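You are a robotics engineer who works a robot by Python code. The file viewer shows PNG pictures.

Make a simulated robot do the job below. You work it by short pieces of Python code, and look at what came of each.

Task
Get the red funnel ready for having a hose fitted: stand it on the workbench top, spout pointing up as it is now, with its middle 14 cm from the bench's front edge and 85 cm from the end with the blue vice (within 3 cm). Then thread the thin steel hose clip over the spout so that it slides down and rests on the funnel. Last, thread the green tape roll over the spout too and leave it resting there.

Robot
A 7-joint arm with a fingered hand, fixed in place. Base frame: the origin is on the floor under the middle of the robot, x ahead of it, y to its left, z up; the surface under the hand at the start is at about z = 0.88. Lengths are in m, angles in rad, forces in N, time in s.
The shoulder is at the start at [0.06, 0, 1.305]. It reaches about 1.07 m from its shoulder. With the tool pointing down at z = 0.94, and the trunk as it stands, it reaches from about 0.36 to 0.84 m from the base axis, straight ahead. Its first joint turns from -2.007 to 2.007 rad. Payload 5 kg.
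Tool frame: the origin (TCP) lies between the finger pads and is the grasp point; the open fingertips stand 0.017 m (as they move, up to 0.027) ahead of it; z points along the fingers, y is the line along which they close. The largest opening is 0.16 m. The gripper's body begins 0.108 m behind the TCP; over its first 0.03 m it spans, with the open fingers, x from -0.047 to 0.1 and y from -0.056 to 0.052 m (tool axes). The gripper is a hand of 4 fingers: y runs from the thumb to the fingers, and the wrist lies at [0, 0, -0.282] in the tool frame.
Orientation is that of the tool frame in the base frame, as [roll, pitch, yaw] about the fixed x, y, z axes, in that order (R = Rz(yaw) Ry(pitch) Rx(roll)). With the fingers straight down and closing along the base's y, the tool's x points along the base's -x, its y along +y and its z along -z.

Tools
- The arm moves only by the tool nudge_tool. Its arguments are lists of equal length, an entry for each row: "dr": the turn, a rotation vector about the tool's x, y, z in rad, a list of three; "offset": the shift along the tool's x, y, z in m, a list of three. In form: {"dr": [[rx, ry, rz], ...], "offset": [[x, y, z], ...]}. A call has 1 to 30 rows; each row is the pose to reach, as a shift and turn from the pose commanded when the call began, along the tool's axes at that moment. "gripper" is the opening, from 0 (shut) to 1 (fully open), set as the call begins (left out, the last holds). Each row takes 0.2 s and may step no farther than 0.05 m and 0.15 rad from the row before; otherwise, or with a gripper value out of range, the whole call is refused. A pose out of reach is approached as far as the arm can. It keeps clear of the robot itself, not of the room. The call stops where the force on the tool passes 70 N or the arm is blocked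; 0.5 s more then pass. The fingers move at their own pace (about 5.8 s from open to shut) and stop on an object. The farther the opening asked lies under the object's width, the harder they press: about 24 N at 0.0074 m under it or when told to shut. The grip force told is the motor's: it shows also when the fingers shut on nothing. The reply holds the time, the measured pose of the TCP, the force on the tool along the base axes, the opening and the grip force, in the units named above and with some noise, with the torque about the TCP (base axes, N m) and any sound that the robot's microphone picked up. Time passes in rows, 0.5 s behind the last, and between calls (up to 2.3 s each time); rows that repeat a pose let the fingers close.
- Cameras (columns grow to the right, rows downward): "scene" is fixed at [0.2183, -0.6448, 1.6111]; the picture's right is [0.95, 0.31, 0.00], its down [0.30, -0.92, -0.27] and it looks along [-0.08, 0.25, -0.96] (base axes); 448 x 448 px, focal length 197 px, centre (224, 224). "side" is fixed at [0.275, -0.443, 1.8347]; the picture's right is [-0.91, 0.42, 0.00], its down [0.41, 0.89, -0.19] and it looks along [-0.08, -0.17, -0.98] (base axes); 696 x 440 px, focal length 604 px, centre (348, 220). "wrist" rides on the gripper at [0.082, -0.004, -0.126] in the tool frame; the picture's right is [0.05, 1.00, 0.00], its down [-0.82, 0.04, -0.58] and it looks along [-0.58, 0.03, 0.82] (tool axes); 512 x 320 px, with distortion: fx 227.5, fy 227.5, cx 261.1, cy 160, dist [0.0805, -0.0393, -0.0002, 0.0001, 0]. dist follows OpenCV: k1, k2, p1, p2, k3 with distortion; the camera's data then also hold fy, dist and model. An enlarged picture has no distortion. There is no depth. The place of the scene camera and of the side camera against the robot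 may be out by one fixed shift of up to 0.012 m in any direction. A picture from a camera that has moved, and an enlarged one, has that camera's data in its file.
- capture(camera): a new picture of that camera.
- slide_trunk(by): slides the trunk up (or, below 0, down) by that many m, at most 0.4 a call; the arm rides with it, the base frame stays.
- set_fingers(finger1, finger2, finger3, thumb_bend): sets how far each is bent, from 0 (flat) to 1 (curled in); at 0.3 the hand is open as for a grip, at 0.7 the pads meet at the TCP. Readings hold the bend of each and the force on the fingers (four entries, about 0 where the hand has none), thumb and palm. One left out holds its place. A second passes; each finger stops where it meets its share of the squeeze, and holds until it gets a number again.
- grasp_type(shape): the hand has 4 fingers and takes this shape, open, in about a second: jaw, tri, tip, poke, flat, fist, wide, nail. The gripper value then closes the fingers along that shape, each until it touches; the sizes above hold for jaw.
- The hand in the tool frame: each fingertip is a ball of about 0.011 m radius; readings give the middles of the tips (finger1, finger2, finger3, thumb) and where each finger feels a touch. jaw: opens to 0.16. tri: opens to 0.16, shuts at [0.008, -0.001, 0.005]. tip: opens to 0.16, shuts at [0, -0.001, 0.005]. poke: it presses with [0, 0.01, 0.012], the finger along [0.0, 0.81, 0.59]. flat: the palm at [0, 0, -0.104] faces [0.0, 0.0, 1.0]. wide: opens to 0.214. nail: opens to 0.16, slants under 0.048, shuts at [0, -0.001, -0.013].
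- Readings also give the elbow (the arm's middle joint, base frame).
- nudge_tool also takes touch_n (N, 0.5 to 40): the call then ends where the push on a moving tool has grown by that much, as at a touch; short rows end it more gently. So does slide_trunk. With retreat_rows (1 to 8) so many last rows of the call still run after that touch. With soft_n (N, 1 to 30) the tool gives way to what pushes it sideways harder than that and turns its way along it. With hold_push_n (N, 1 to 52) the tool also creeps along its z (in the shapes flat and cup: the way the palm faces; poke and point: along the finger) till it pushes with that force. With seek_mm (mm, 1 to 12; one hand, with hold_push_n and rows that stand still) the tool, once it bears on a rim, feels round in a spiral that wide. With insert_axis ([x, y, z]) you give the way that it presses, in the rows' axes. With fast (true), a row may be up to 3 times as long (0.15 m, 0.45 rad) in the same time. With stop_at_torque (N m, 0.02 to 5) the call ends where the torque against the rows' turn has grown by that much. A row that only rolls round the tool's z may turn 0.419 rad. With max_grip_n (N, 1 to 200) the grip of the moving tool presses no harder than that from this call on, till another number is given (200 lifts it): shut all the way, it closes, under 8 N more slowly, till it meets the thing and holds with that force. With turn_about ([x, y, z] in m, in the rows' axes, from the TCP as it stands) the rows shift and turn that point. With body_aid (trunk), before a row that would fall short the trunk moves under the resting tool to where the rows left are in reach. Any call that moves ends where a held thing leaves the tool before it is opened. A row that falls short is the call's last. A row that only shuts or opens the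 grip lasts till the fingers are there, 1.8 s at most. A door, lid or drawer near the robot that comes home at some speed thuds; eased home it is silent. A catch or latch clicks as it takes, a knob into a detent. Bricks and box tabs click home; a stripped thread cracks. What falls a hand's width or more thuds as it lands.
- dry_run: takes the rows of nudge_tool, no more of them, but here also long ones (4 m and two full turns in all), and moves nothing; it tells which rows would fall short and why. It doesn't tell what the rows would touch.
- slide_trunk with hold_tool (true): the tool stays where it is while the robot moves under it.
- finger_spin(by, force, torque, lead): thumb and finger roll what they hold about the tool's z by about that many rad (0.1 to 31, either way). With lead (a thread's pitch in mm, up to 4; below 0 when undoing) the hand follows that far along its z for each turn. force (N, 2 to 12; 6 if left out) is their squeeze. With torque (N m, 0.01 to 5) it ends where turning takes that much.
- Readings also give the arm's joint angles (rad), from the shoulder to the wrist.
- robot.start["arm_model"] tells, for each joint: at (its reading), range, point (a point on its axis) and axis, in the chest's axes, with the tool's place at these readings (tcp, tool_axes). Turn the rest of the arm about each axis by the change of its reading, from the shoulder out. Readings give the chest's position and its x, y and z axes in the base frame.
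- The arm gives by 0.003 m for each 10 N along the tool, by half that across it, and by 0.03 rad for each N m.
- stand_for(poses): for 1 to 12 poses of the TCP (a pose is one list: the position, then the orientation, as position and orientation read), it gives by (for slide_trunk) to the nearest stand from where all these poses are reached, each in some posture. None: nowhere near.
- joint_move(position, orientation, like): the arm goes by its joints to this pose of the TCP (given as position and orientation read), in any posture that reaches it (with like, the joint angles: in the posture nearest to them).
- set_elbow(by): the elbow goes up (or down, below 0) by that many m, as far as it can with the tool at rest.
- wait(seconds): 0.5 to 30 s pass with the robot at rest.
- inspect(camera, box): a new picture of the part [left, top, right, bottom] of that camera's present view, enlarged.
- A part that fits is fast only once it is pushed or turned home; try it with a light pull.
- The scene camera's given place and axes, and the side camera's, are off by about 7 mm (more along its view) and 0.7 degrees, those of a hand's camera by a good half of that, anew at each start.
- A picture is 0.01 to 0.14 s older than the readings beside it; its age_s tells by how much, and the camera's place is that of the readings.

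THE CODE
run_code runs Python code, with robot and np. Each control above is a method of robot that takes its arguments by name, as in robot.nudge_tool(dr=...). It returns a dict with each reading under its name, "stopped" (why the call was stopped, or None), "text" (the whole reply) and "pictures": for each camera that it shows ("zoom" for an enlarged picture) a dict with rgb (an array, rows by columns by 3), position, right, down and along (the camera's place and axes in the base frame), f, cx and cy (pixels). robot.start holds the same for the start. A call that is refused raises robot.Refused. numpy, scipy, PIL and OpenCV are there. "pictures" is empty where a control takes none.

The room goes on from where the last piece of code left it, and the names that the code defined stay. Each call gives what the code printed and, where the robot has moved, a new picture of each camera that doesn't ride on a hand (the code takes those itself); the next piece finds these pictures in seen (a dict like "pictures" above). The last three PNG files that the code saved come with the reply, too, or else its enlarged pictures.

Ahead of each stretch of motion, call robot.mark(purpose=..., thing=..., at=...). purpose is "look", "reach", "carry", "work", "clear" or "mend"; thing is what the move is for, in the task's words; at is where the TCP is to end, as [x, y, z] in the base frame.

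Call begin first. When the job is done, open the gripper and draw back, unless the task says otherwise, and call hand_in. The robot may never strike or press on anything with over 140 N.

Request:
begin()

```text
The code runs in /workdir/runs/start0.
t: 0.0
position: [0.0211, -0.5458, 1.1756]
orientation: [3.141, -0.001, -3.14]
contact_force: [-0.4, 0.6, -0.3]
moment: [-0.02, -0.03, 0.0]
gripper_width: 0.16
grasp_force: 0.0
shape: jaw
bend: [0.3, 0.3, 0.3, 0.3]
finger forces: [0.0, 0.0, 0.0, 0.0, 0.1, 0.1]
fingertips: [[0.0308, 0.0899, 0.0073], [-0.0001, 0.0892, 0.0075], [-0.0298, 0.0899, 0.0064], [-0.0003, -0.0918, 0.0037]]
joint angles: [1.239, 0.473, -0.515, 1.728, -0.058, 1.189, 2.536]
elbow: [0.1067, -0.202, 1.6337]
trunk travel left (down, up): [-0.914, 0.076]
chest position: [0.0006, 0.0007, 1.3039]
chest axes: [[1.0, -0.0002, 0.0], [0.0002, 1.0, 0.0001], [0.0, -0.0001, 1.0]]
at 0 s; pictures: scene, side
```

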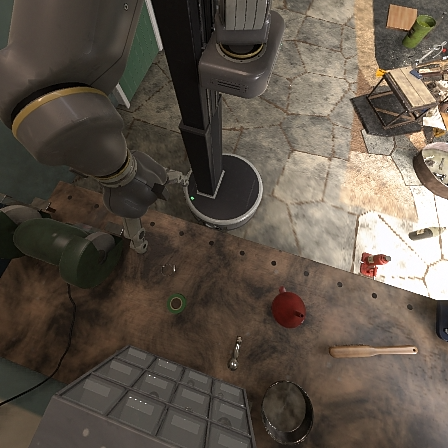

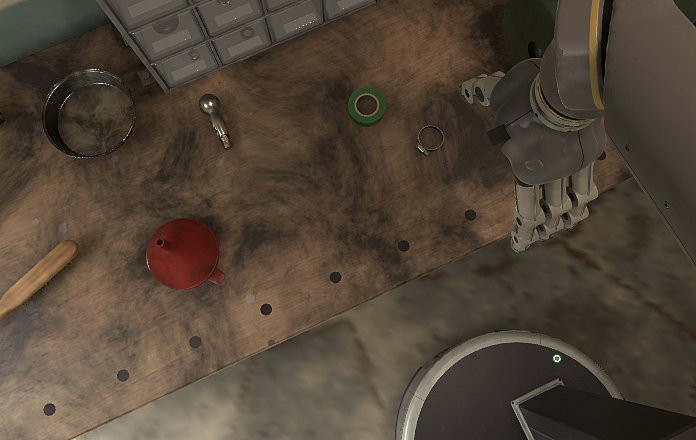

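```python
import numpy as np
from PIL import Image
s=robot.start
print(s.keys())
for k,v in s['pictures'].items():
    print(k,{a:b for a,b in v.items() if a!='rgb'})
print(s['arm_model'])
r=robot.capture(camera='wrist')
print(r['text'])
for k,v in r['pictures'].items():
    print(k,{a:b for a,b in v.items() if a!='rgb'})
W0=r['pictures']['wrist']
Image.fromarray(W0['rgb']).resize((1024,640),Image.LANCZOS).save('w0.png')
Image.fromarray(s['pictures']['scene']['rgb']).resize((1344,1344),Image.LANCZOS).save('sc0.png')
Image.fromarray(s['pictures']['side']['rgb']).resize((1392,880),Image.LANCZOS).save('sd0.png')
```

```text
dict_keys(['stopped', 'text', 't', 'position', 'orientation', 'contact_force', 'moment', 'gripper_width', 'grasp_force', 'shape', 'bend', 'finger forces', 'fingertips', 'joint angles', 'elbow', 'trunk travel left (down, up)', 'chest position', 'chest axes', 'pictures', 'arm_model'])
scene {'position': array([ 0.2183, -0.6448,  1.6111]), 'right': array([0.9511, 0.3088, 0.    ]), 'down': array([ 0.2975, -0.9165, -0.2676]), 'along': array([-0.0826,  0.2545, -0.9635]), 'f': 197.4, 'cx': 224.0, 'cy': 224.0, 'age_s': 0.116}
wrist {'position': array([-0.0582, -0.5477,  1.3021]), 'right': array([-5.070e-02,  9.987e-01,  9.000e-04]), 'down': array([0.8148, 0.0409, 0.5782]), 'along': array([ 0.5775,  0.03  , -0.8158]), 'f': 227.5, 'cx': 261.1, 'cy': 160.0, 'fy': 227.5, 'dist': array([ 0.0805, -0.0393, -0.0002,  0.0001,  0.    ]), 'model': 'radial', 'age_s': 0.093}
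side {'position': array([ 0.275 , -0.443 ,  1.8347]), 'right': array([-0.9066,  0.422 ,  0.    ]), 'down': array([ 0.4146,  0.8906, -0.1869]), 'along': array([-0.0789, -0.1695, -0.9824]), 'f': 604.4, 'cx': 348.0, 'cy': 220.0, 'age_s': 0.084}
{'at': [1.23883, 0.47298, -0.51574, 1.72753, -0.0576, 1.1877, 2.53596], 'range': [[-1.95477, 1.95477], [-0.31416, 2.70526], [-2.56563, 2.56563], [0.03491, 2.56563], [-2.86234, 2.86234], [-2.86234, 2.86234], [-3.00197, 3.00197]], 'point': [[0.06, 0.0001, -0.0999], [0.06, 0.0002, 0.0001], [0.0772, -0.0498, 0.1034], [0.109, -0.2017, 0.3288], [0.084, -0.3266, 0.2945], [0.0213, -0.5444, 0.1527], [0.0213, -0.5444, 0.0827]], 'axis': [[0.0, -0.0001, -1.0], [0.9454, 0.3259, 0.0], [0.1484, -0.4305, 0.8903], [0.9655, -0.1316, -0.2246], [-0.2344, -0.8148, -0.5302], [0.7118, -0.4932, -0.5001], [-0.0001, -0.0002, -1.0]], 'slides': [False, False, False, False, False, False, False], 'tcp': [0.0213, -0.5444, -0.129], 'tool_axes': [[-1.0, 0.0001, 0.0001], [0.0001, 1.0, -0.0002], [-0.0001, -0.0002, -1.0]]}
taken
wrist {'position': array([-0.0582, -0.5477,  1.3021]), 'right': array([-5.070e-02,  9.987e-01,  9.000e-04]), 'down': array([0.8148, 0.0409, 0.5782]), 'along': array([ 0.5775,  0.03  , -0.8158]), 'f': 227.5, 'cx': 261.1, 'cy': 160.0, 'fy': 227.5, 'dist': array([ 0.0805, -0.0393, -0.0002,  0.0001,  0.    ]), 'model': 'radial', 'age_s': 0.093}
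at 0 s; pictures: w0.png, sc0.png, sd0.png
```

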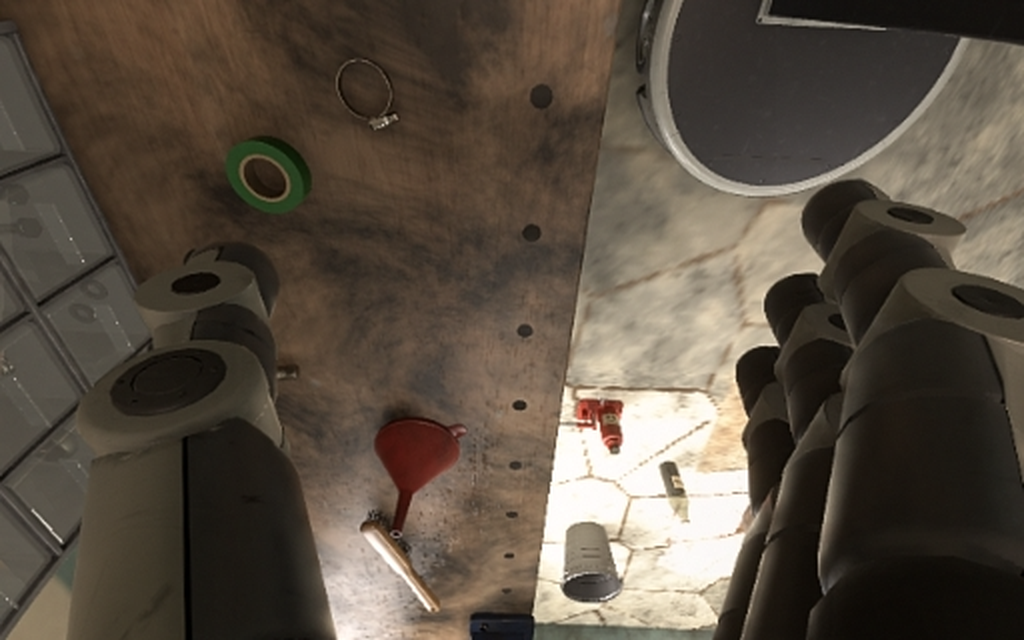

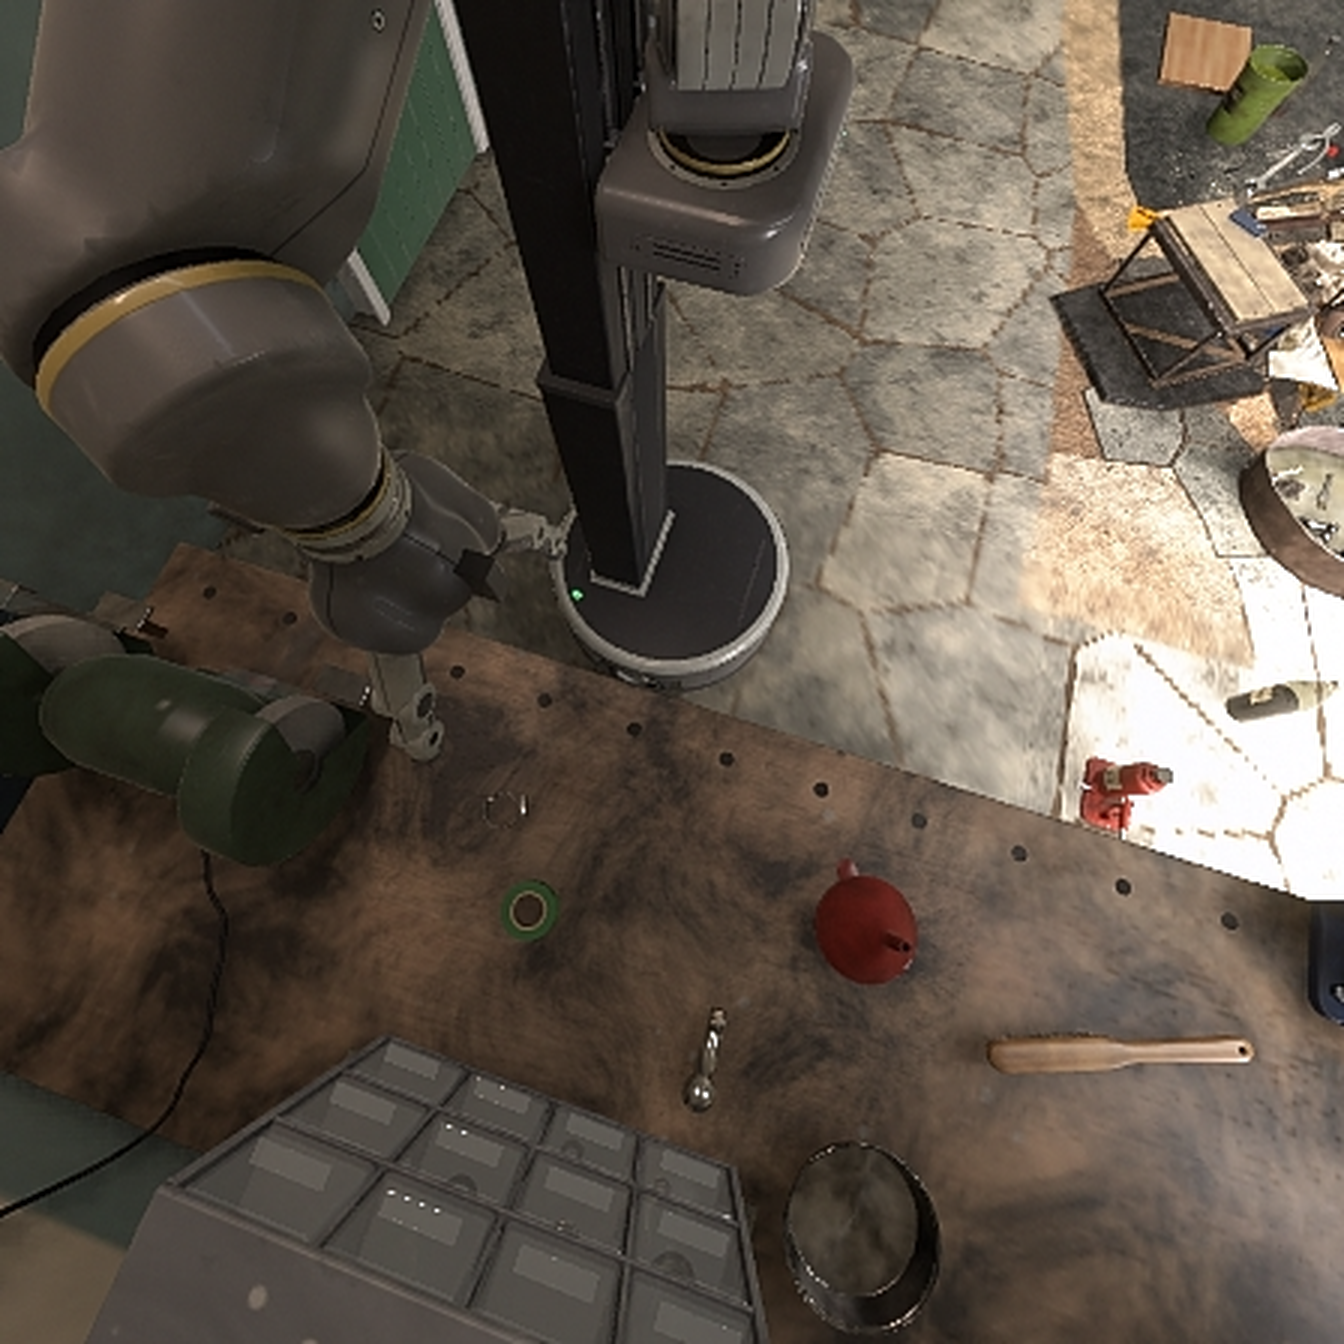

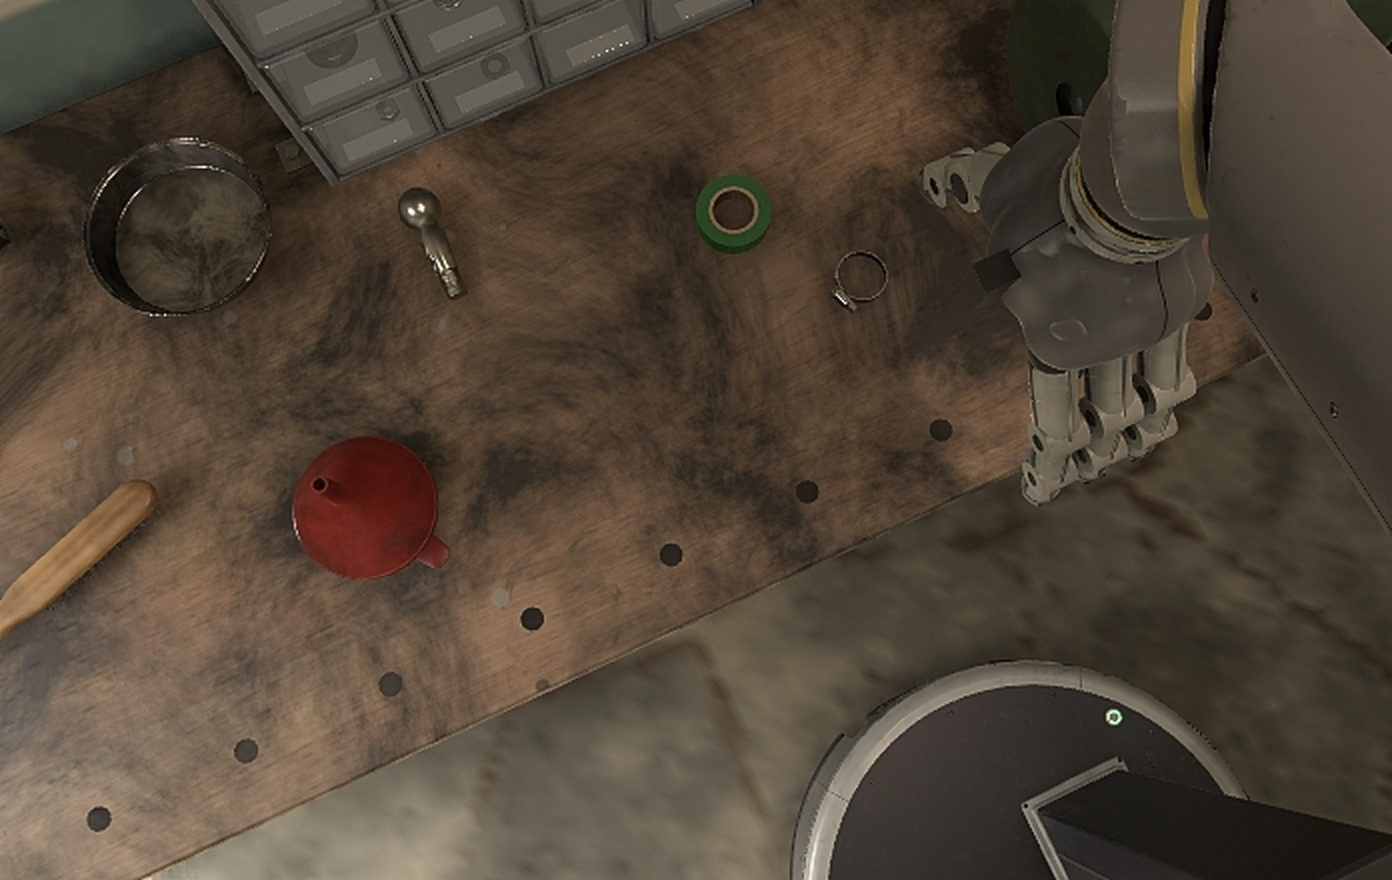

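```python
import cv2
from scipy.spatial.transform import Rotation as Rot
def ray(p,u,v):
    if p.get('dist') is not None:
        K=np.array([[p['f'],0,p['cx']],[0,p.get('fy',p['f']),p['cy']],[0,0,1.]])
        x,y=cv2.undistortPoints(np.array([[[u,v]]],float),K,np.array(p['dist'],float))[0,0]
    else:
        x,y=(u-p['cx'])/p['f'],(v-p['cy'])/p['f']
    d=np.array(p['along'])+x*np.array(p['right'])+y*np.array(p['down'])
    return np.array(p['position'],float),d/np.linalg.norm(d)
def onz(p,u,v,z):
    o,d=ray(p,u,v); return o+d*(z-o[2])/d[2]
def proj(p,X):
    q=np.array(X,float)-p['position']
    x,y,z=q@p['right'],q@p['down'],q@p['along']
    x/=z;y/=z
    if p.get('dist') is not None:
        k1,k2,p1,p2,k3=p['dist'];r2=x*x+y*y;g=1+k1*r2+k2*r2*r2+k3*r2**3
        x,y=x*g+2*p1*x*y+p2*(r2+2*x*x),y*g+p1*(r2+2*y*y)+2*p2*x*y
    return np.array([p['cx']+p['f']*x,p['cy']+p['f']*y])
def tri(rays):
    A=np.zeros((3,3));b=np.zeros(3)
    for o,d in rays:
        M=np.eye(3)-np.outer(d,d);A+=M;b+=M@o
    X=np.linalg.solve(A,b)
    return X,[float(np.linalg.norm(np.cross(X-o,d))) for o,d in rays]
def zoom(cam,box,name=None):
    r=robot.inspect(camera=cam,box=box);p=r['pictures']['zoom']
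    if name: Image.fromarray(p['rgb']).save(name)
    return p
SC0=s['pictures']['scene'];SD0=s['pictures']['side']
Zf=zoom('side',[130,200,240,310],'zf.png')
print({a:b for a,b in Zf.items() if a!='rgb'},Zf['rgb'].shape)
Zc=zoom('side',[340,70,450,180],'zc.png')
Zwf=zoom('wrist',[165,195,250,280],'zwf.png')
print({a:b for a,b in Zwf.items() if a!='rgb'},Zwf['rgb'].shape)
```

```text
{'position': array([ 0.275 , -0.443 ,  1.8347]), 'right': array([-0.9066,  0.422 ,  0.    ]), 'down': array([ 0.4146,  0.8906, -0.1869]), 'along': array([-0.0789, -0.1695, -0.9824]), 'f': 2417.8, 'cx': 1000.0, 'cy': 80.0, 'age_s': 0.084} (440, 696, 3)
{'position': array([-0.0582, -0.5477,  1.3021]), 'right': array([-5.070e-02,  9.987e-01,  9.000e-04]), 'down': array([0.8148, 0.0409, 0.5782]), 'along': array([ 0.5775,  0.03  , -0.8158]), 'f': 874.3, 'cx': 459.0, 'cy': -132.8, 'age_s': 0.093} (320, 512, 3)
at 0 s; pictures: zf.png, zc.png, zwf.png
```

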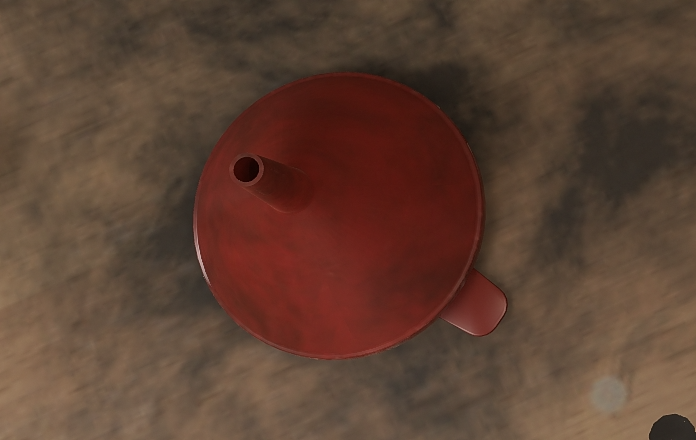

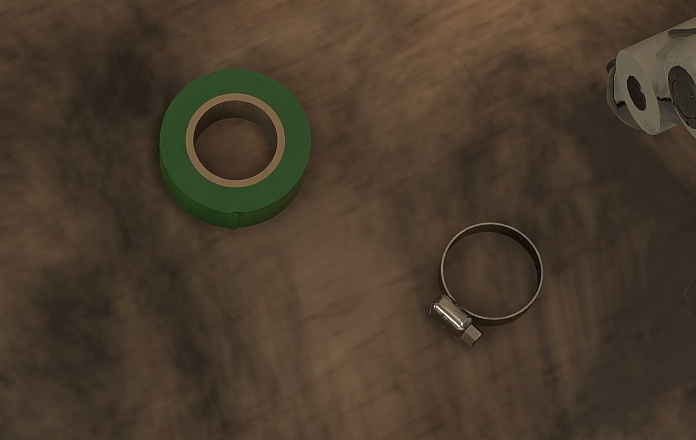

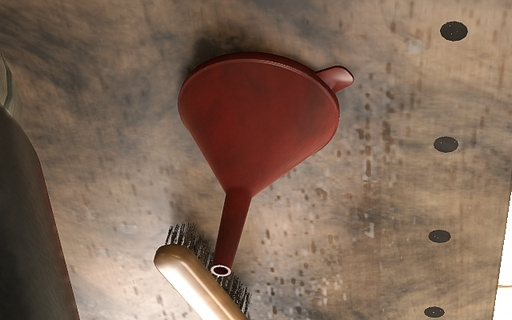

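```python
Zwe=zoom('wrist',[190,260,310,320],'zwe.png')
print({a:b for a,b in Zwe.items() if a!='rgb'})
Image.fromarray(Zwe['rgb']).resize((1024,640),Image.LANCZOS).save('zwe.png')
Zse=zoom('scene',[348,270,448,370],'zse.png')
Zwc=zoom('wrist',[100,20,220,110],'zwc.png')
Image.fromarray(Zwc['rgb']).resize((1024,640),Image.LANCZOS).save('zwc.png')
# holes
sdh=np.array([[941,430],[807,491],[671,555],[532,619],[390,684],[246,751],[99,819]])/2
sch=np.array([[209,593],[290,618],[457,672],[544,700],[634,729],[726,759],[821,790],[919,821],[1019,853],[1123,887],[1229,921]])/3
wh=np.array([[541,96],[531,233],[525,331],[519,405],[515,465],[512,514],[509,556],[506,591]])/2
for n,p,h in (('side',SD0,sdh),('scene',SC0,sch),('wrist',W0,wh)):
    print(n);print(np.round([onz(p,u,v,.88) for u,v in h],4))
print('edge side',[np.round(onz(SD0,u/2,v/2,.88),4) for u,v in [(150,878),(700,622),(1262,355)]])
print('edge scene',[np.round(onz(SC0,u/3,v/3,.88),4) for u,v in [(178,542),(700,706),(1305,900)]])
print('edge wrist',[np.round(onz(W0,u/2,v/2,.88),4) for u,v in [(619,0),(567,380),(533,612)]])
```

```text
{'position': array([-0.0582, -0.5477,  1.3021]), 'right': array([-5.070e-02,  9.987e-01,  9.000e-04]), 'down': array([0.8148, 0.0409, 0.5782]), 'along': array([ 0.5775,  0.03  , -0.8158]), 'f': 988.1, 'cx': 303.1, 'cy': -376.3, 'age_s': 0.093}
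side
[[ 0.016  -0.5319  0.88  ]
 [ 0.1355 -0.5328  0.88  ]
 [ 0.2552 -0.5322  0.88  ]
 [ 0.3747 -0.5327  0.88  ]
 [ 0.4943 -0.5334  0.88  ]
 [ 0.6134 -0.5333  0.88  ]
 [ 0.7325 -0.5335  0.88  ]]
scene
[[-0.464  -0.5382  0.88  ]
 [-0.3447 -0.5367  0.88  ]
 [-0.1064 -0.5368  0.88  ]
 [ 0.013  -0.5366  0.88  ]
 [ 0.1333 -0.5366  0.88  ]
 [ 0.2532 -0.5369  0.88  ]
 [ 0.3736 -0.5373  0.88  ]
 [ 0.4942 -0.5365  0.88  ]
 [ 0.6139 -0.5362  0.88  ]
 [ 0.7351 -0.5366  0.88  ]
 [ 0.855  -0.5364  0.88  ]]
wrist
[[ 0.0116 -0.5281  0.88  ]
 [ 0.1338 -0.5288  0.88  ]
 [ 0.256  -0.5282  0.88  ]
 [ 0.3768 -0.5295  0.88  ]
 [ 0.4994 -0.5295  0.88  ]
 [ 0.6214 -0.5292  0.88  ]
 [ 0.7468 -0.5296  0.88  ]
 [ 0.8704 -0.5309  0.88  ]]
edge side [array([ 0.7121, -0.477 ,  0.88  ]), array([ 0.2566, -0.4751,  0.88  ]), array([-0.2496, -0.477 ,  0.88  ])]
edge scene [array([-0.5423, -0.4847,  0.88  ]), array([ 0.203 , -0.4831,  0.88  ]), array([ 0.9371, -0.486 ,  0.88  ])]
edge wrist [array([-0.0542, -0.4751,  0.88  ]), array([ 0.3297, -0.4715,  0.88  ]), array([ 0.9523, -0.4745,  0.88  ])]
at 0 s; pictures: zwe.png, zse.png, zwc.png
```

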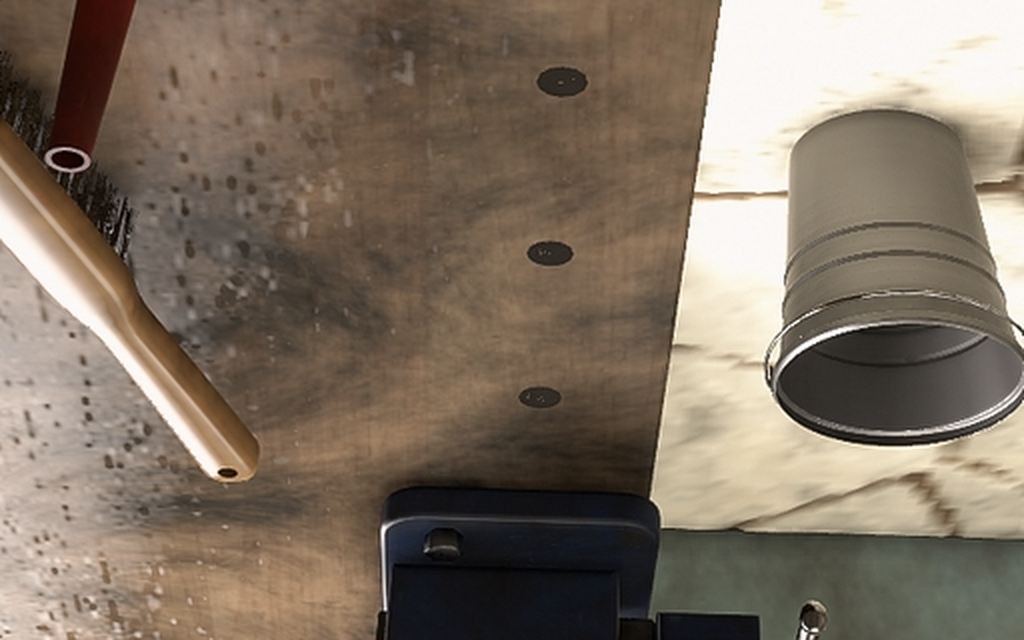

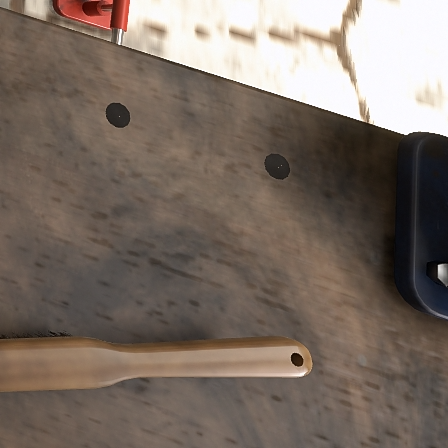

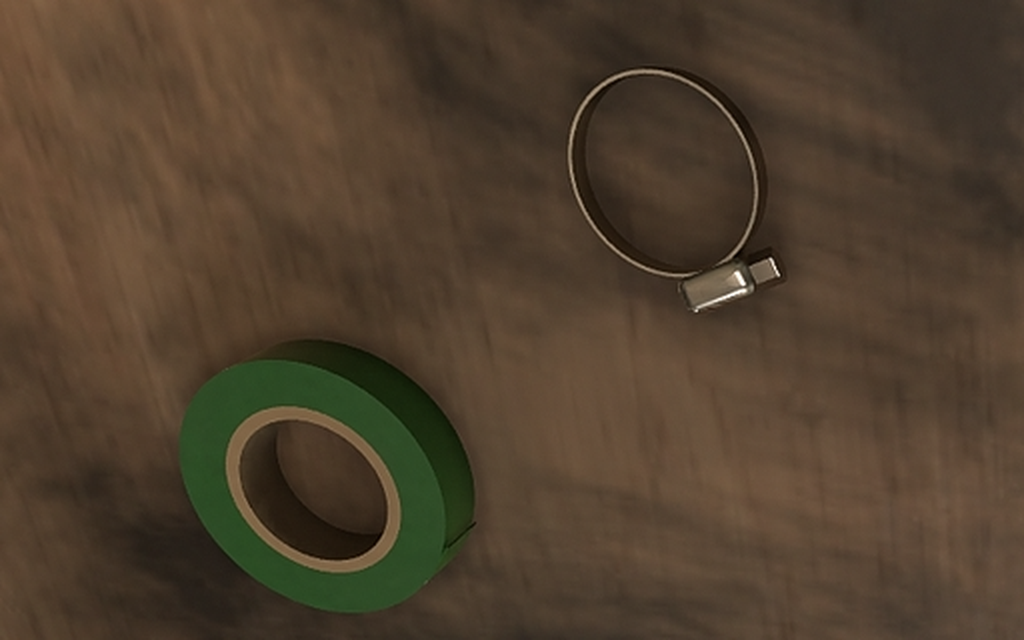

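```python
Zsf=zoom('scene',[255,275,330,350],'zsf.png')
Zsc=zoom('scene',[135,250,210,325],'zsc.png')
Zh=zoom('side',[450,60,620,260],'zh.png')
print(tri([ray(Zf,246.5,169),ray(Zwf,221,270.5)]))
rim=[(195,215),(340,72),(484,215),(335,359),(240,112),(440,112),(440,316),(235,316)]
def circfit(P):
    P=np.array(P)[:,:2];A=np.c_[2*P,np.ones(len(P))];b=(P**2).sum(1)
    c=np.linalg.lstsq(A,b,rcond=None)[0];r=np.sqrt(c[2]+c[0]**2+c[1]**2)
    return c[:2],r,np.std(np.linalg.norm(P-c[:2],axis=1))
print(circfit([onz(Zf,u,v,.883) for u,v in rim]))
print('tape',tri([ray(Zc,235.5,140),ray(Zwc,313/2,489/2)]))
print('clip',tri([ray(Zc,492,271),ray(Zwc,664/2,173/2)]))
print('hole',tri([ray(SD0,*sdh[0]),ray(W0,*wh[0])]),tri([ray(SD0,*sdh[3]),ray(W0,*wh[3])]))
```

```text
(array([ 0.45768502, -0.66674698,  1.00910393]), [0.00010056154092174018, 0.00010056154092182463])
(array([ 0.45889266, -0.66884421]), np.float64(0.057268203180254766), np.float64(0.000796987943149396))
tape (array([ 0.08961462, -0.76765827,  0.89215673]), [0.0003711548212291254, 0.00037115482122960223])
clip (array([ 0.01535134, -0.67506978,  0.87787246]), [0.0006235671645131221, 0.0006235671645131722])
hole (array([ 0.01342748, -0.53018138,  0.87321394]), [0.002467265605664187, 0.002467265605664304]) (array([ 0.37418633, -0.53097822,  0.8828675 ]), [0.0014331355535588384, 0.0014331355535591537])
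at 0 s; pictures: zsf.png, zsc.png, zh.png
```

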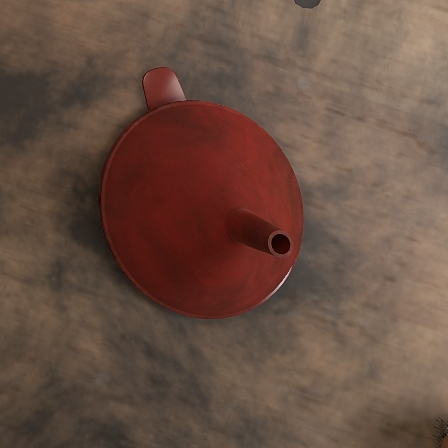

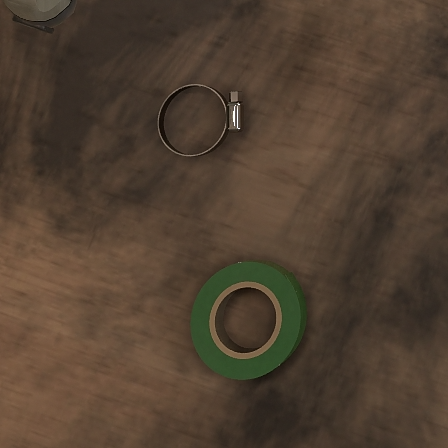

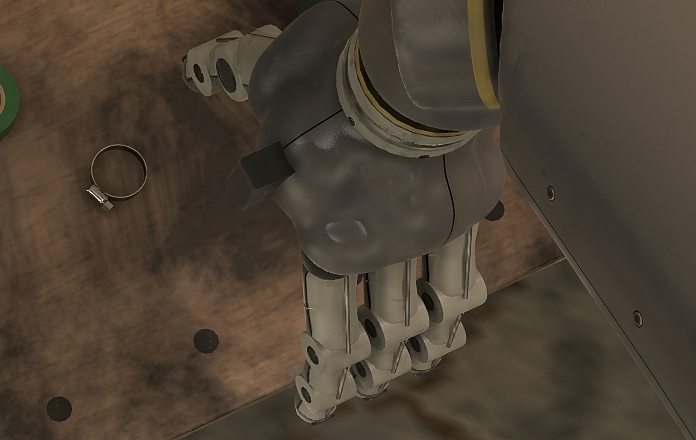

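```python
F0=np.array([0.458,-0.6675])
def onaxis(p,u,v,c):
    o,d=ray(p,u,v);t=((c-o[:2])@d[:2])/(d[:2]@d[:2]);X=o+t*d
    return X[2],np.linalg.norm(X[:2]-c),X
for uv in [(224,192),(253,195),(210,270),(232,270),(221,270.5)]:
    print(uv,np.round(onaxis(Zwf,*uv,F0)[2],4))
print('tip3',tri([ray(Zf,246.5,169),ray(Zwf,221,270.5),ray(Zsf,280.5,243)]))
print('scene rim',circfit([onz(Zsf,u,v,.883) for u,v in [(99,200),(195,101),(303,220),(208,318)]]))
print('clip',circfit([onz(Zc,u,v,.889) for u,v in [(441,271),(492,222),(543,271),(492,320)]]),circfit([onz(Zsc,u,v,.889) for u,v in [(158,122),(195,84),(227,118),(190,156)]]))
print('tape',circfit([onz(Zc,u,v,.898) for u,v in [(160,141),(236,69),(311,141),(236,213)]]),circfit([onz(Zc,u,v,.898) for u,v in [(193,141),(236,100),(278,141),(236,181)]]))
print('screw',onz(Zc,450,314,.888),onz(Zc,474,337,.888),onz(Zc,434,303,.888))
R0=np.diag([-1.,1,-1])
def Rt(yaw=0,lean=0):
    # lean>0: fingers point toward tool -x (outward)
    return Rot.from_euler('z',yaw).as_matrix()@Rot.from_euler('y',-lean).as_matrix()@R0
last=robot.start
def pose(r=None):
    r=r or last
    return np.array(r['position'],float),Rot.from_euler('xyz',r['orientation']).as_matrix()
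def rows_from(Ps,Rs,base=None):
    p0,Rc=base or pose()
    return dict(dr=[Rot.from_matrix(Rc.T@R).as_rotvec().tolist() for R in Rs],offset=[(Rc.T@(np.array(P)-p0)).tolist() for P in Ps])
def plan(P,R=None,n=10,via=None,base=None,ease=True):
    p0,Rc=base or pose()
    R=Rc if R is None else R
    rv=Rot.from_matrix(Rc.T@R).as_rotvec()
    ctrl=np.array([p0]+[np.array(v,float) for v in (via or [])]+[np.array(P,float)])
    from math import comb
    tt=np.linspace(0,1,400);m=len(ctrl)-1
    C=sum(np.outer(comb(m,i)*tt**i*(1-tt)**(m-i),ctrl[i]) for i in range(m+1))
    L=np.r_[0,np.cumsum(np.linalg.norm(np.diff(C,axis=0),axis=1))]+1e-9*tt
    t=np.arange(1,n+1)/n
    sfrac=(0.75*(0.5-0.5*np.cos(np.pi*t))+0.25*t) if ease else t
    Ps=[np.array([np.interp(a*L[-1],L,C[:,k]) for k in range(3)]) for a in sfrac]
    Rs=[Rc@Rot.from_rotvec(rv*a).as_matrix() for a in sfrac]
    return rows_from(Ps,Rs,(p0,Rc))
def go(rows,**kw):
    global last
    last=robot.nudge_tool(**rows,**kw);print(last['text']);return last
print(Rt(0,0.17))
for lean in (0,0.17):
    print(robot.dry_run(**rows_from([[0.45,-0.667,1.06],[0.458,-0.667,0.985]],[Rt(0,lean)]*2))['text'])
```

```text
(224, 192) [ 0.4559 -0.6761  0.9563]
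(253, 195) [ 0.4601 -0.6577  0.9551]
(210, 270) [ 0.4566 -0.6731  1.0095]
(232, 270) [ 0.4595 -0.6605  1.0075]
(221, 270.5) [ 0.4582 -0.6668  1.0088]
tip3 (array([ 0.45814638, -0.66877768,  1.00789163]), [0.0015460339156960318, 0.0020592742498218063, 0.0033982963147388594])
scene rim (array([ 0.45970082, -0.67323831]), np.float64(0.057798358843331205), np.float64(0.0003172373579463943))
clip (array([ 0.01821798, -0.67307564]), np.float64(0.020890856523952776), np.float64(4.537152554930518e-05)) (array([ 0.01645302, -0.67868492]), np.float64(0.020747493284251316), np.float64(0.00020457043953069532))
tape (array([ 0.09100904, -0.76505131]), np.float64(0.031001561004518743), np.float64(0.00011093916657901678)) (array([ 0.09097059, -0.7651341 ]), np.float64(0.017446610227027846), np.float64(5.5996139840622105e-05))
screw [ 0.04166619 -0.66405851  0.888     ] [ 0.0371229  -0.65119124  0.888     ] [ 0.04551801 -0.67100802  0.888     ]
[[-0.98558477  0.          0.16918235]
 [ 0.          1.          0.        ]
 [-0.16918235  0.         -0.98558477]]
every row is in reach
fingertips at the last pose, as now bent (base frame): [[0.428, -0.577, 0.978], [0.458, -0.577, 0.978], [0.488, -0.577, 0.978], [0.458, -0.759, 0.981]]
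every row is in reach
fingertips at the last pose, as now bent (base frame): [[0.43, -0.577, 0.973], [0.459, -0.577, 0.978], [0.489, -0.577, 0.984], [0.459, -0.759, 0.982]]
at 0 s; pictures: scene, side
```

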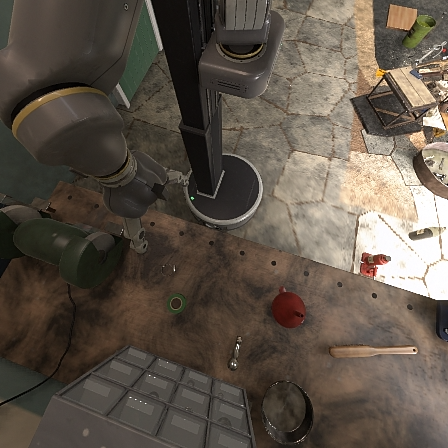

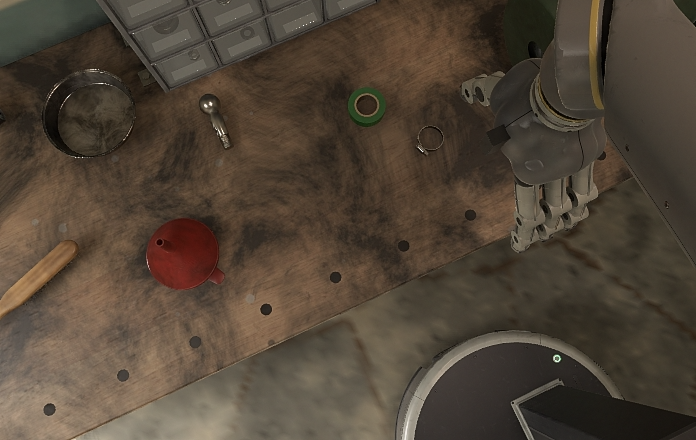

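```python
robot.mark(purpose='reach',thing='red funnel',at=[0.458,-0.667,0.985])
last=robot.grasp_type(shape='tip');print(last['text'])
RF=Rt(0,0.17)
go(plan([0.443,-0.666,1.07],RF,n=17,via=[[0.36,-0.65,1.16]]),gripper=0.38)
def wcap(name=None):
    p=robot.capture(camera='wrist')['pictures']['wrist']
    if name: Image.fromarray(p['rgb']).resize((1024,640),Image.LANCZOS).save(name)
    return p
W1=wcap('w1.png');L1=last
```

```text
t: 0.9
position: [0.0212, -0.5458, 1.1756]
orientation: [3.141, -0.001, -3.14]
contact_force: [-0.1, -0.2, 0.5]
moment: [0.04, -0.03, 0.04]
gripper_width: 0.16
grasp_force: 0.0
shape: tip
bend: [0.03, 0.3, 0.03, 0.25]
finger forces: [0.0, 0.0, 0.0, 0.0, 0.1, 0.0]
fingertips: [[0.0298, 0.1227, -0.0132], [-0.0001, 0.0892, 0.0075], [-0.0305, 0.123, -0.0126], [-0.0012, -0.0928, 0.0045]]
joint angles: [1.239, 0.473, -0.515, 1.728, -0.058, 1.189, 2.536]
elbow: [0.1067, -0.202, 1.6337]
trunk travel left (down, up): [-0.914, 0.076]
chest position: [0.0006, 0.0007, 1.3039]
chest axes: [[1.0, 0.0001, 0.0], [-0.0001, 1.0, 0.0001], [0.0, -0.0001, 1.0]]
t: 4.8
position: [0.4431, -0.6643, 1.0697]
orientation: [3.14, 0.165, 3.137]
contact_force: [0.7, 0.1, 0.5]
moment: [-0.02, -0.04, 0.02]
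gripper_width: 0.0607
grasp_force: 0.1
shape: tip
bend: [0.01, 0.55, 0.01, 0.54]
finger forces: [0.1, 0.1, 0.0, 0.0, 0.1, 0.0]
fingertips: [[0.0301, 0.1246, -0.0142], [0.0002, 0.0408, 0.0066], [-0.0298, 0.1246, -0.0151], [-0.0005, -0.0438, 0.0048]]
joint angles: [0.942, 1.127, -0.405, 0.827, 0.15, 1.419, 2.998]
elbow: [0.258, -0.3037, 1.4368]
joints allow a turn about the tool's z of: [0.175, -6.283]
trunk travel left (down, up): [-0.914, 0.076]
chest position: [-0.0001, 0.0003, 1.306]
chest axes: [[1.0, 0.0, 0.0], [0.0, 1.0, 0.0001], [0.0, -0.0001, 1.0]]
at 5 s; pictures: scene, side, w1.png
```

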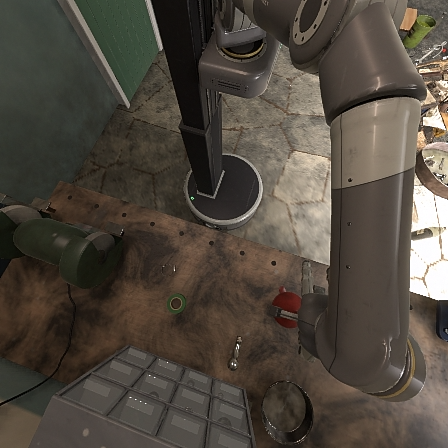

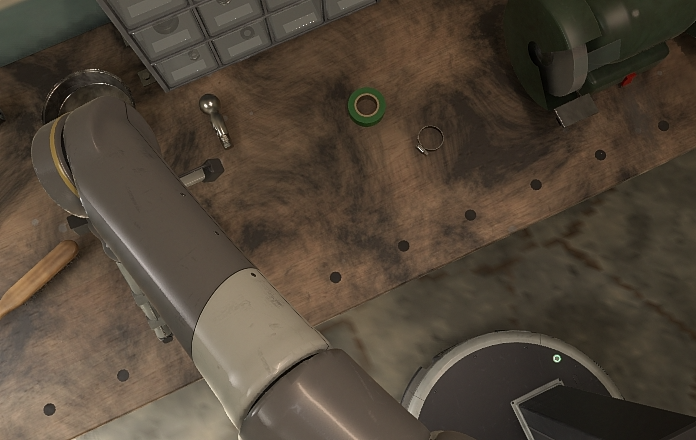

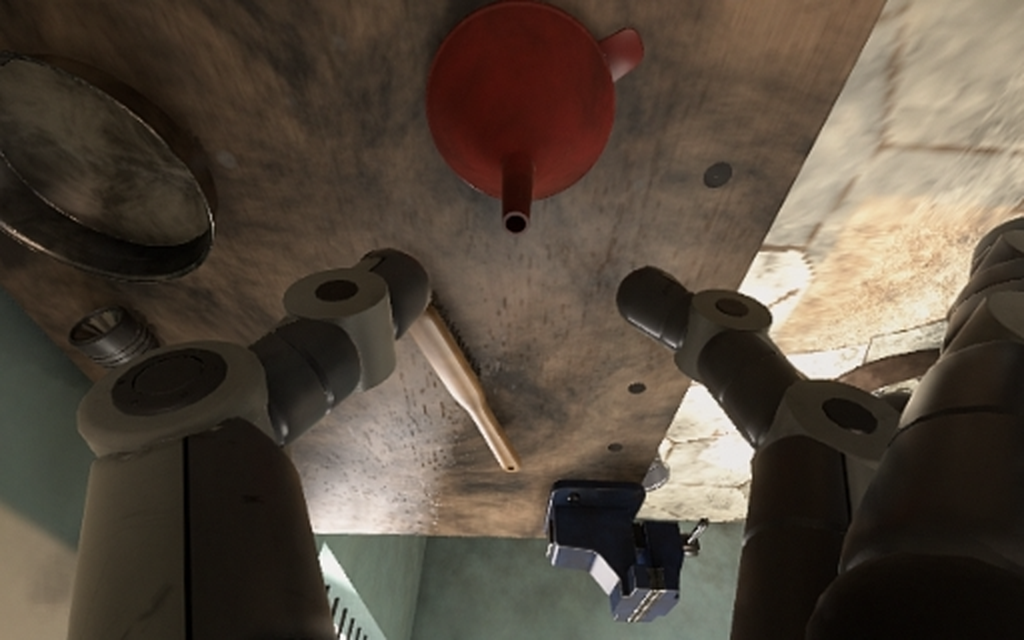

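```python
def zw(box,name):
    p=zoom('wrist',box);Image.fromarray(p['rgb']).resize((1024,640),Image.LANCZOS).save(name);return p
Z1e=zw([190,185,340,279],'z1e.png')
Z1f=zw([170,0,380,131],'z1f.png')
Z1t=zw([170,90,360,200],'z1t.png')
print([np.round(onz(W1,u/2,v/2,.88),4) for u,v in [(320,534),(430,535),(543,538),(717,175),(637,388),(614,447),(886,0),(736,290),(643,480)]])
print(tri([ray(W1,515.5/2,222/2),ray(Zwf,221,270.5)]))
p,R=pose(L1)
for t in L1['fingertips']: print(proj(Z1t,p+R@np.array(t))*2)
```

```text
[array([ 1.1552, -0.9667,  0.88  ]), array([ 1.1545, -0.7862,  0.88  ]), array([ 1.1568, -0.5954,  0.88  ]), array([ 0.49  , -0.5288,  0.88  ]), array([ 0.7333, -0.5282,  0.88  ]), array([ 0.8554, -0.53  ,  0.88  ]), array([ 0.3896, -0.4755,  0.88  ]), array([ 0.592 , -0.4764,  0.88  ]), array([ 0.9388, -0.4745,  0.88  ])]
(array([ 0.44881256, -0.66586385,  1.01359788]), [0.0012711424915121175, 0.0012711424915119586])
[1765.89406059  238.36340641]
[817.81874359 341.95747276]
[1465.12126585  665.36079063]
[128.4949575  323.52353241]
at 5 s; pictures: z1e.png, z1f.png, z1t.png
```

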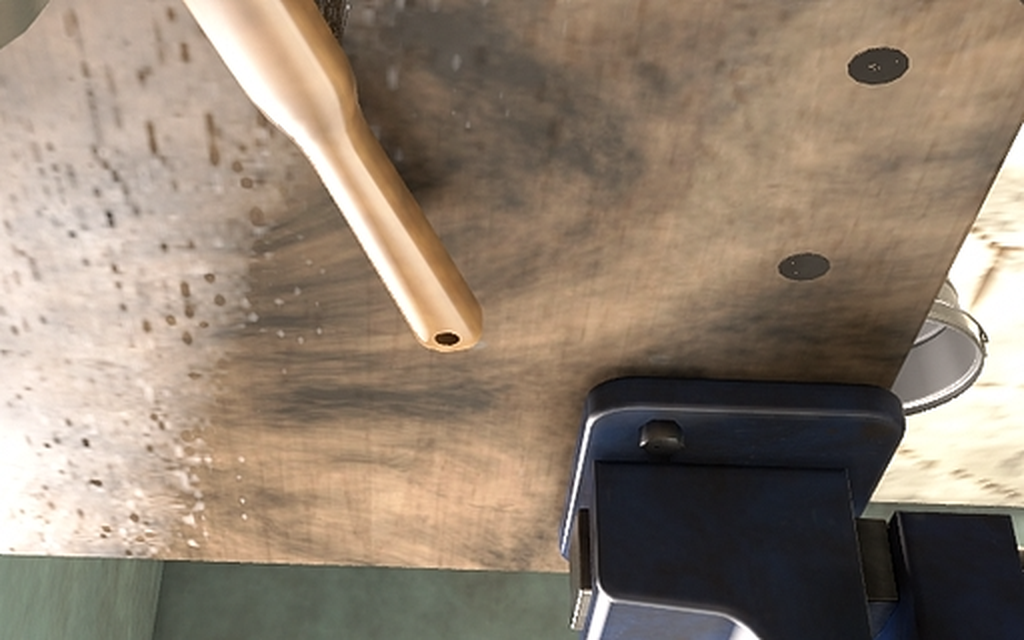

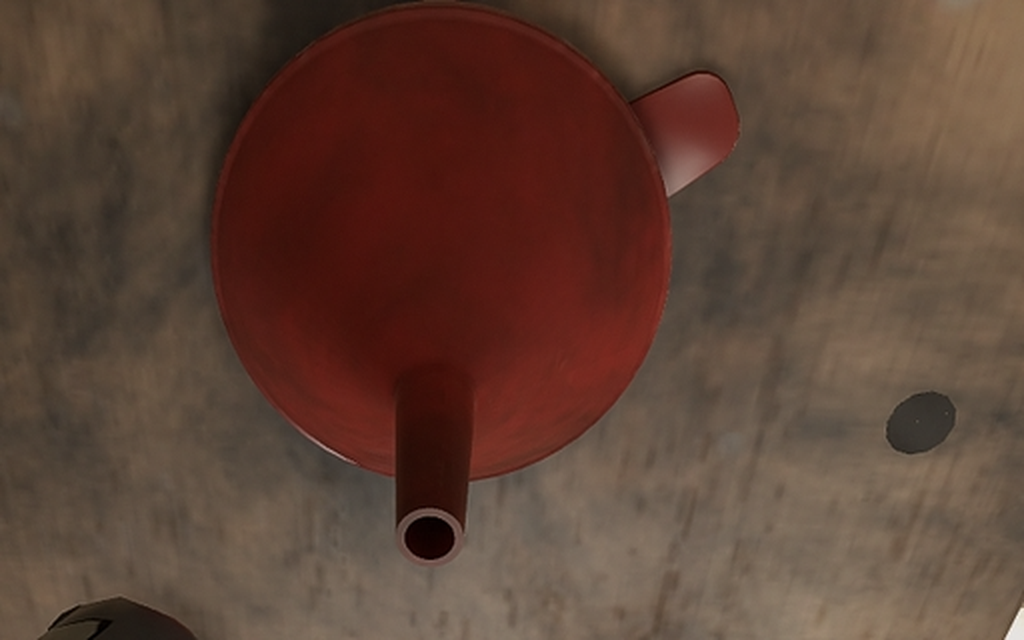

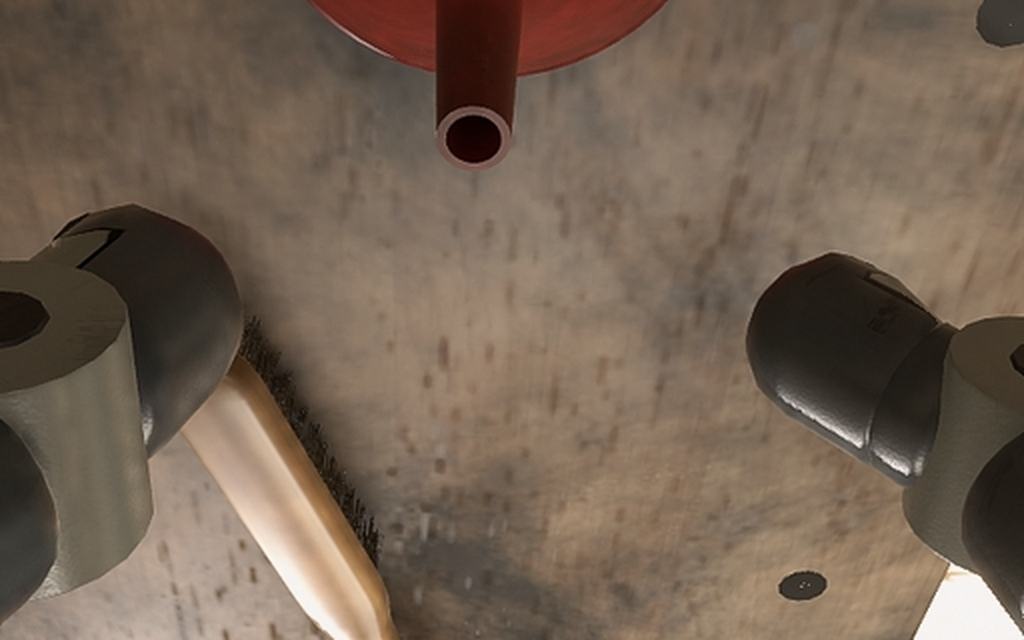

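```python
from scipy.optimize import least_squares
def blob(p,uv,rad=8):
    g=p['rgb'].astype(float)[...,0];u,v=int(round(uv[0])),int(round(uv[1]))
    a=g[v-rad:v+rad+1,u-rad:u+rad+1];return uv
obs=[] # (cam kind, pic, name, u, v, sigma px)
for i,(u,v) in enumerate(sdh): obs.append(('side',SD0,('h',i),u,v,0.5))
for i,(u,v) in zip([-4,-3,-1,0,1,2,3,4,5,6,7],sch): obs.append(('scene',SC0,('h',i),u,v,0.4))
for i,(u,v) in enumerate(wh): obs.append(('w0',W0,('h',i),u,v,0.5))
for i,(u,v) in zip([5,6,7],[(562,81.5),(550,253),(539.5,397)]): obs.append(('w0',Zwe,('h',i),u/2,v/2,0.7))
for i,(u,v) in zip([3,4,5],[(454,31),(446,144.5),(440,236)]): obs.append(('w0',Zwf,('h',i),u,v,0.8))
for i,(u,v) in zip([6,7],[(118,115),(277,166)]): obs.append(('scene',Zse,('h',i),u,v,0.8))
obs+=[('w1',Z1e,('h',6),878/2,65.5/2,.7),('w1',Z1e,('h',7),804/2,266/2,.7),('w1',Z1f,('h',4),921/2,422/2,.7)]
obs+=[('w1',Z1f,'tip',429.5/2,537/2,.7),('w0',Zwf,'tip',221,270.5,.8),('side',Zf,'tip',246.5,169,.8),('scene',Zsf,'tip',280.5,243,.8)]
obs+=[('side',Zc,'tape',235.5,140.5,.8),('w0',Zwc,'tape',313/2,489/2,1.5),('scene',Zsc,'tape',245.5,320,.8)]
obs+=[('side',Zc,'clip',492,271,.8),('w0',Zwc,'clip',664/2,173/2,1.5),('scene',Zsc,'clip',192.5,120,.8)]
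rimobs=[('w1',Z1f,[(u/2,v/2) for u,v in [(212,245),(672,250),(440,0.5),(350,463),(520,472),(600,415),(270,405),(260,98),(590,62)]]),
        ('side',Zf,[(194,228),(345,71.5),(484,205),(335,359.5)]),('scene',Zsf,[(99,200),(195,101),(303,220),(208,318)])]
def corr(p,t,w):
    # t,w in camera axes
    q=dict(p);M=np.c_[p['right'],p['down'],p['along']]
    q['position']=np.array(p['position'])+M@t;M2=M@Rot.from_rotvec(w).as_matrix()
    q['right'],q['down'],q['along']=M2.T;return q
def unpack(x):
    return dict(side=x[0:6],scene=x[6:12],w=x[12:18],w0=x[18:24],w1=x[24:30],zt=x[30],h0=x[31:33],hs=x[33],ha=x[34],tip=x[35:38],tape=x[38:41],clip=x[41:44],rr=x[44])
def cam(d,k,p):
    e=d[k]+(d['w'] if k in('w0','w1') else 0);return corr(p,e[:3],e[3:])
def res(x):
    d=unpack(x);r=[]
    for k,p,n,u,v,sg in obs:
        X=np.r_[d['h0']+n[1]*d['hs']*np.array([1,d['ha']]),d['zt']] if isinstance(n,tuple) else d[n]
        r+=list((proj(cam(d,k,p),X)-[u,v])/sg)
    for k,p,uvs in rimobs:
        for u,v in uvs: r.append((np.linalg.norm(onz(cam(d,k,p),u,v,d['zt']+.002)[:2]-d['tip'][:2])-d['rr'])/0.0007)
    p,R=pose(L1)
    r+=list((proj(corr(Z1t,d['w'][:3],d['w'][3:]),p+R@np.array([0,0.0408,0.0066]))-[832/2,338/2])/4)
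    for k,st,sr in(('side',.008,.008),('scene',.008,.008),('w',.003,.005),('w0',.0003,.0012),('w1',.0003,.0012)):
        r+=list(d[k][:3]/st)+list(d[k][3:]/sr)
    r.append((d['zt']-.88)/.004)
    return np.array(r)
x0=np.r_[np.zeros(30),.88,.014,-.532,.12,0,.458,-.667,1.009,.09,-.765,.898,.017,-.675,.889,.057]
sol=least_squares(res,x0,x_scale=.001);D=unpack(sol.x)
sd=unpack(np.sqrt(np.diag(np.linalg.inv(sol.jac.T@sol.jac))))
for k in D: print(k,np.round(D[k],4),np.round(sd[k],4))
print(np.sqrt(np.mean(sol.fun**2)),np.abs(sol.fun).max())
print('end',[np.round(onz(cam(D,'w1',Z1e),u/2,v/2,D['zt']),4) for u,v in [(10,555),(300,565),(565,574)]])
print('front',[np.round(onz(cam(D,'side',SD0),u/2,v/2,D['zt']),4) for u,v in [(150,878),(700,622),(1262,355)]],[np.round(onz(cam(D,'w1',W1),u/2,v/2,D['zt']),4) for u,v in [(886,0),(736,290)]],[np.round(onz(cam(D,'scene',SC0),u/3,v/3,D['zt']),4) for u,v in [(178,542),(700,706),(1305,900)]])
```

```text
side [ 0.0017 -0.001  -0.0044 -0.0009  0.0022  0.0006] [0.0029 0.0031 0.0019 0.0029 0.0028 0.0019]
scene [ 0.0017 -0.0018  0.0008  0.0067 -0.0013  0.004 ] [0.002  0.0023 0.0018 0.0031 0.0014 0.0018]
w [-0.0003  0.001   0.004   0.0039 -0.0026  0.0008] [0.0011 0.0009 0.0022 0.0014 0.0018 0.0022]
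w0 [-0.     -0.0002  0.0001  0.0012  0.0003 -0.0002] [0.0003 0.0003 0.0003 0.001  0.0011 0.0011]
w1 [ 0.      0.0002 -0.0001 -0.001  -0.0005  0.0003] [0.0003 0.0003 0.0003 0.001  0.0011 0.0011]
zt 0.8817 0.0021
h0 [ 0.0121 -0.5296] [0.0016 0.0014]
hs 0.1197 0.0002
ha -0.0036 0.0017
tip [ 0.4567 -0.6674  1.0044] [0.0018 0.0012 0.002 ]
tape [ 0.087  -0.7642  0.8979] [0.0017 0.0014 0.0026]
clip [ 0.0138 -0.6716  0.8884] [0.0016 0.0014 0.0027]
rr 0.0579 0.0002
0.5208628856696772 2.5773680396932117
end [array([ 1.1407, -0.866 ,  0.8817]), array([ 1.1438, -0.7255,  0.8817]), array([ 1.1465, -0.5952,  0.8817])]
front [array([ 0.7102, -0.4753,  0.8817]), array([ 0.2536, -0.473 ,  0.8817]), array([-0.2545, -0.4744,  0.8817])] [array([ 0.3923, -0.4789,  0.8817]), array([ 0.5914, -0.4807,  0.8817])] [array([-0.5462, -0.475 ,  0.8817]), array([ 0.2014, -0.4767,  0.8817]), array([ 0.9315, -0.4828,  0.8817])]
at 5 s; pictures: none, as the robot has not moved
```

```python
robot.mark(purpose='reach',thing='red funnel',at=[0.456,-0.666,0.986])
go(plan([0.456,-0.666,0.986],RF,n=7),gripper=0.24)
W2=wcap('w2.png');L2=last
Z2=zw([170,60,360,180],'z2.png')
def wc(p): return corr(p,D['w'][:3],D['w'][3:])
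print(proj(wc(Z2),D['tip'])*2)
p,R=pose()
for t in (last['fingertips'][1],last['fingertips'][3]): print(p+R@np.array(t),proj(wc(Z2),p+R@np.array(t))*2)
```

```text
t: 6.7
position: [0.4562, -0.6674, 0.9888]
orientation: [3.14, 0.176, -3.134]
contact_force: [0.5, 0.1, -0.1]
moment: [-0.02, -0.04, 0.0]
gripper_width: 0.0378
grasp_force: 0.0
shape: tip
bend: [0.02, 0.6, 0.02, 0.61]
finger forces: [0.0, 0.0, 0.0, 0.0, 0.1, 0.0]
fingertips: [[0.0294, 0.1243, -0.0146], [-0.0007, 0.0306, 0.0069], [-0.0302, 0.1237, -0.0151], [0.0006, -0.031, 0.004]]
joint angles: [0.935, 1.272, -0.424, 0.756, 0.25, 1.332, 3.011]
elbow: [0.272, -0.3154, 1.3854]
joints allow a turn about the tool's z of: [0.0, -6.283]
trunk travel left (down, up): [-0.914, 0.076]
chest position: [-0.001, -0.0003, 1.304]
chest axes: [[1.0, 0.0, 0.0003], [0.0, 1.0, 0.0003], [-0.0003, -0.0003, 1.0]]
[485.67100249 566.01226581]
[ 0.45785632 -0.63677559  0.98217715] [739.37916683 450.32905233]
[ 0.4565536  -0.6983918   0.98470813] [224.8279843  431.01099609]
at 7 s; pictures: scene, side, w2.png, z2.png
```

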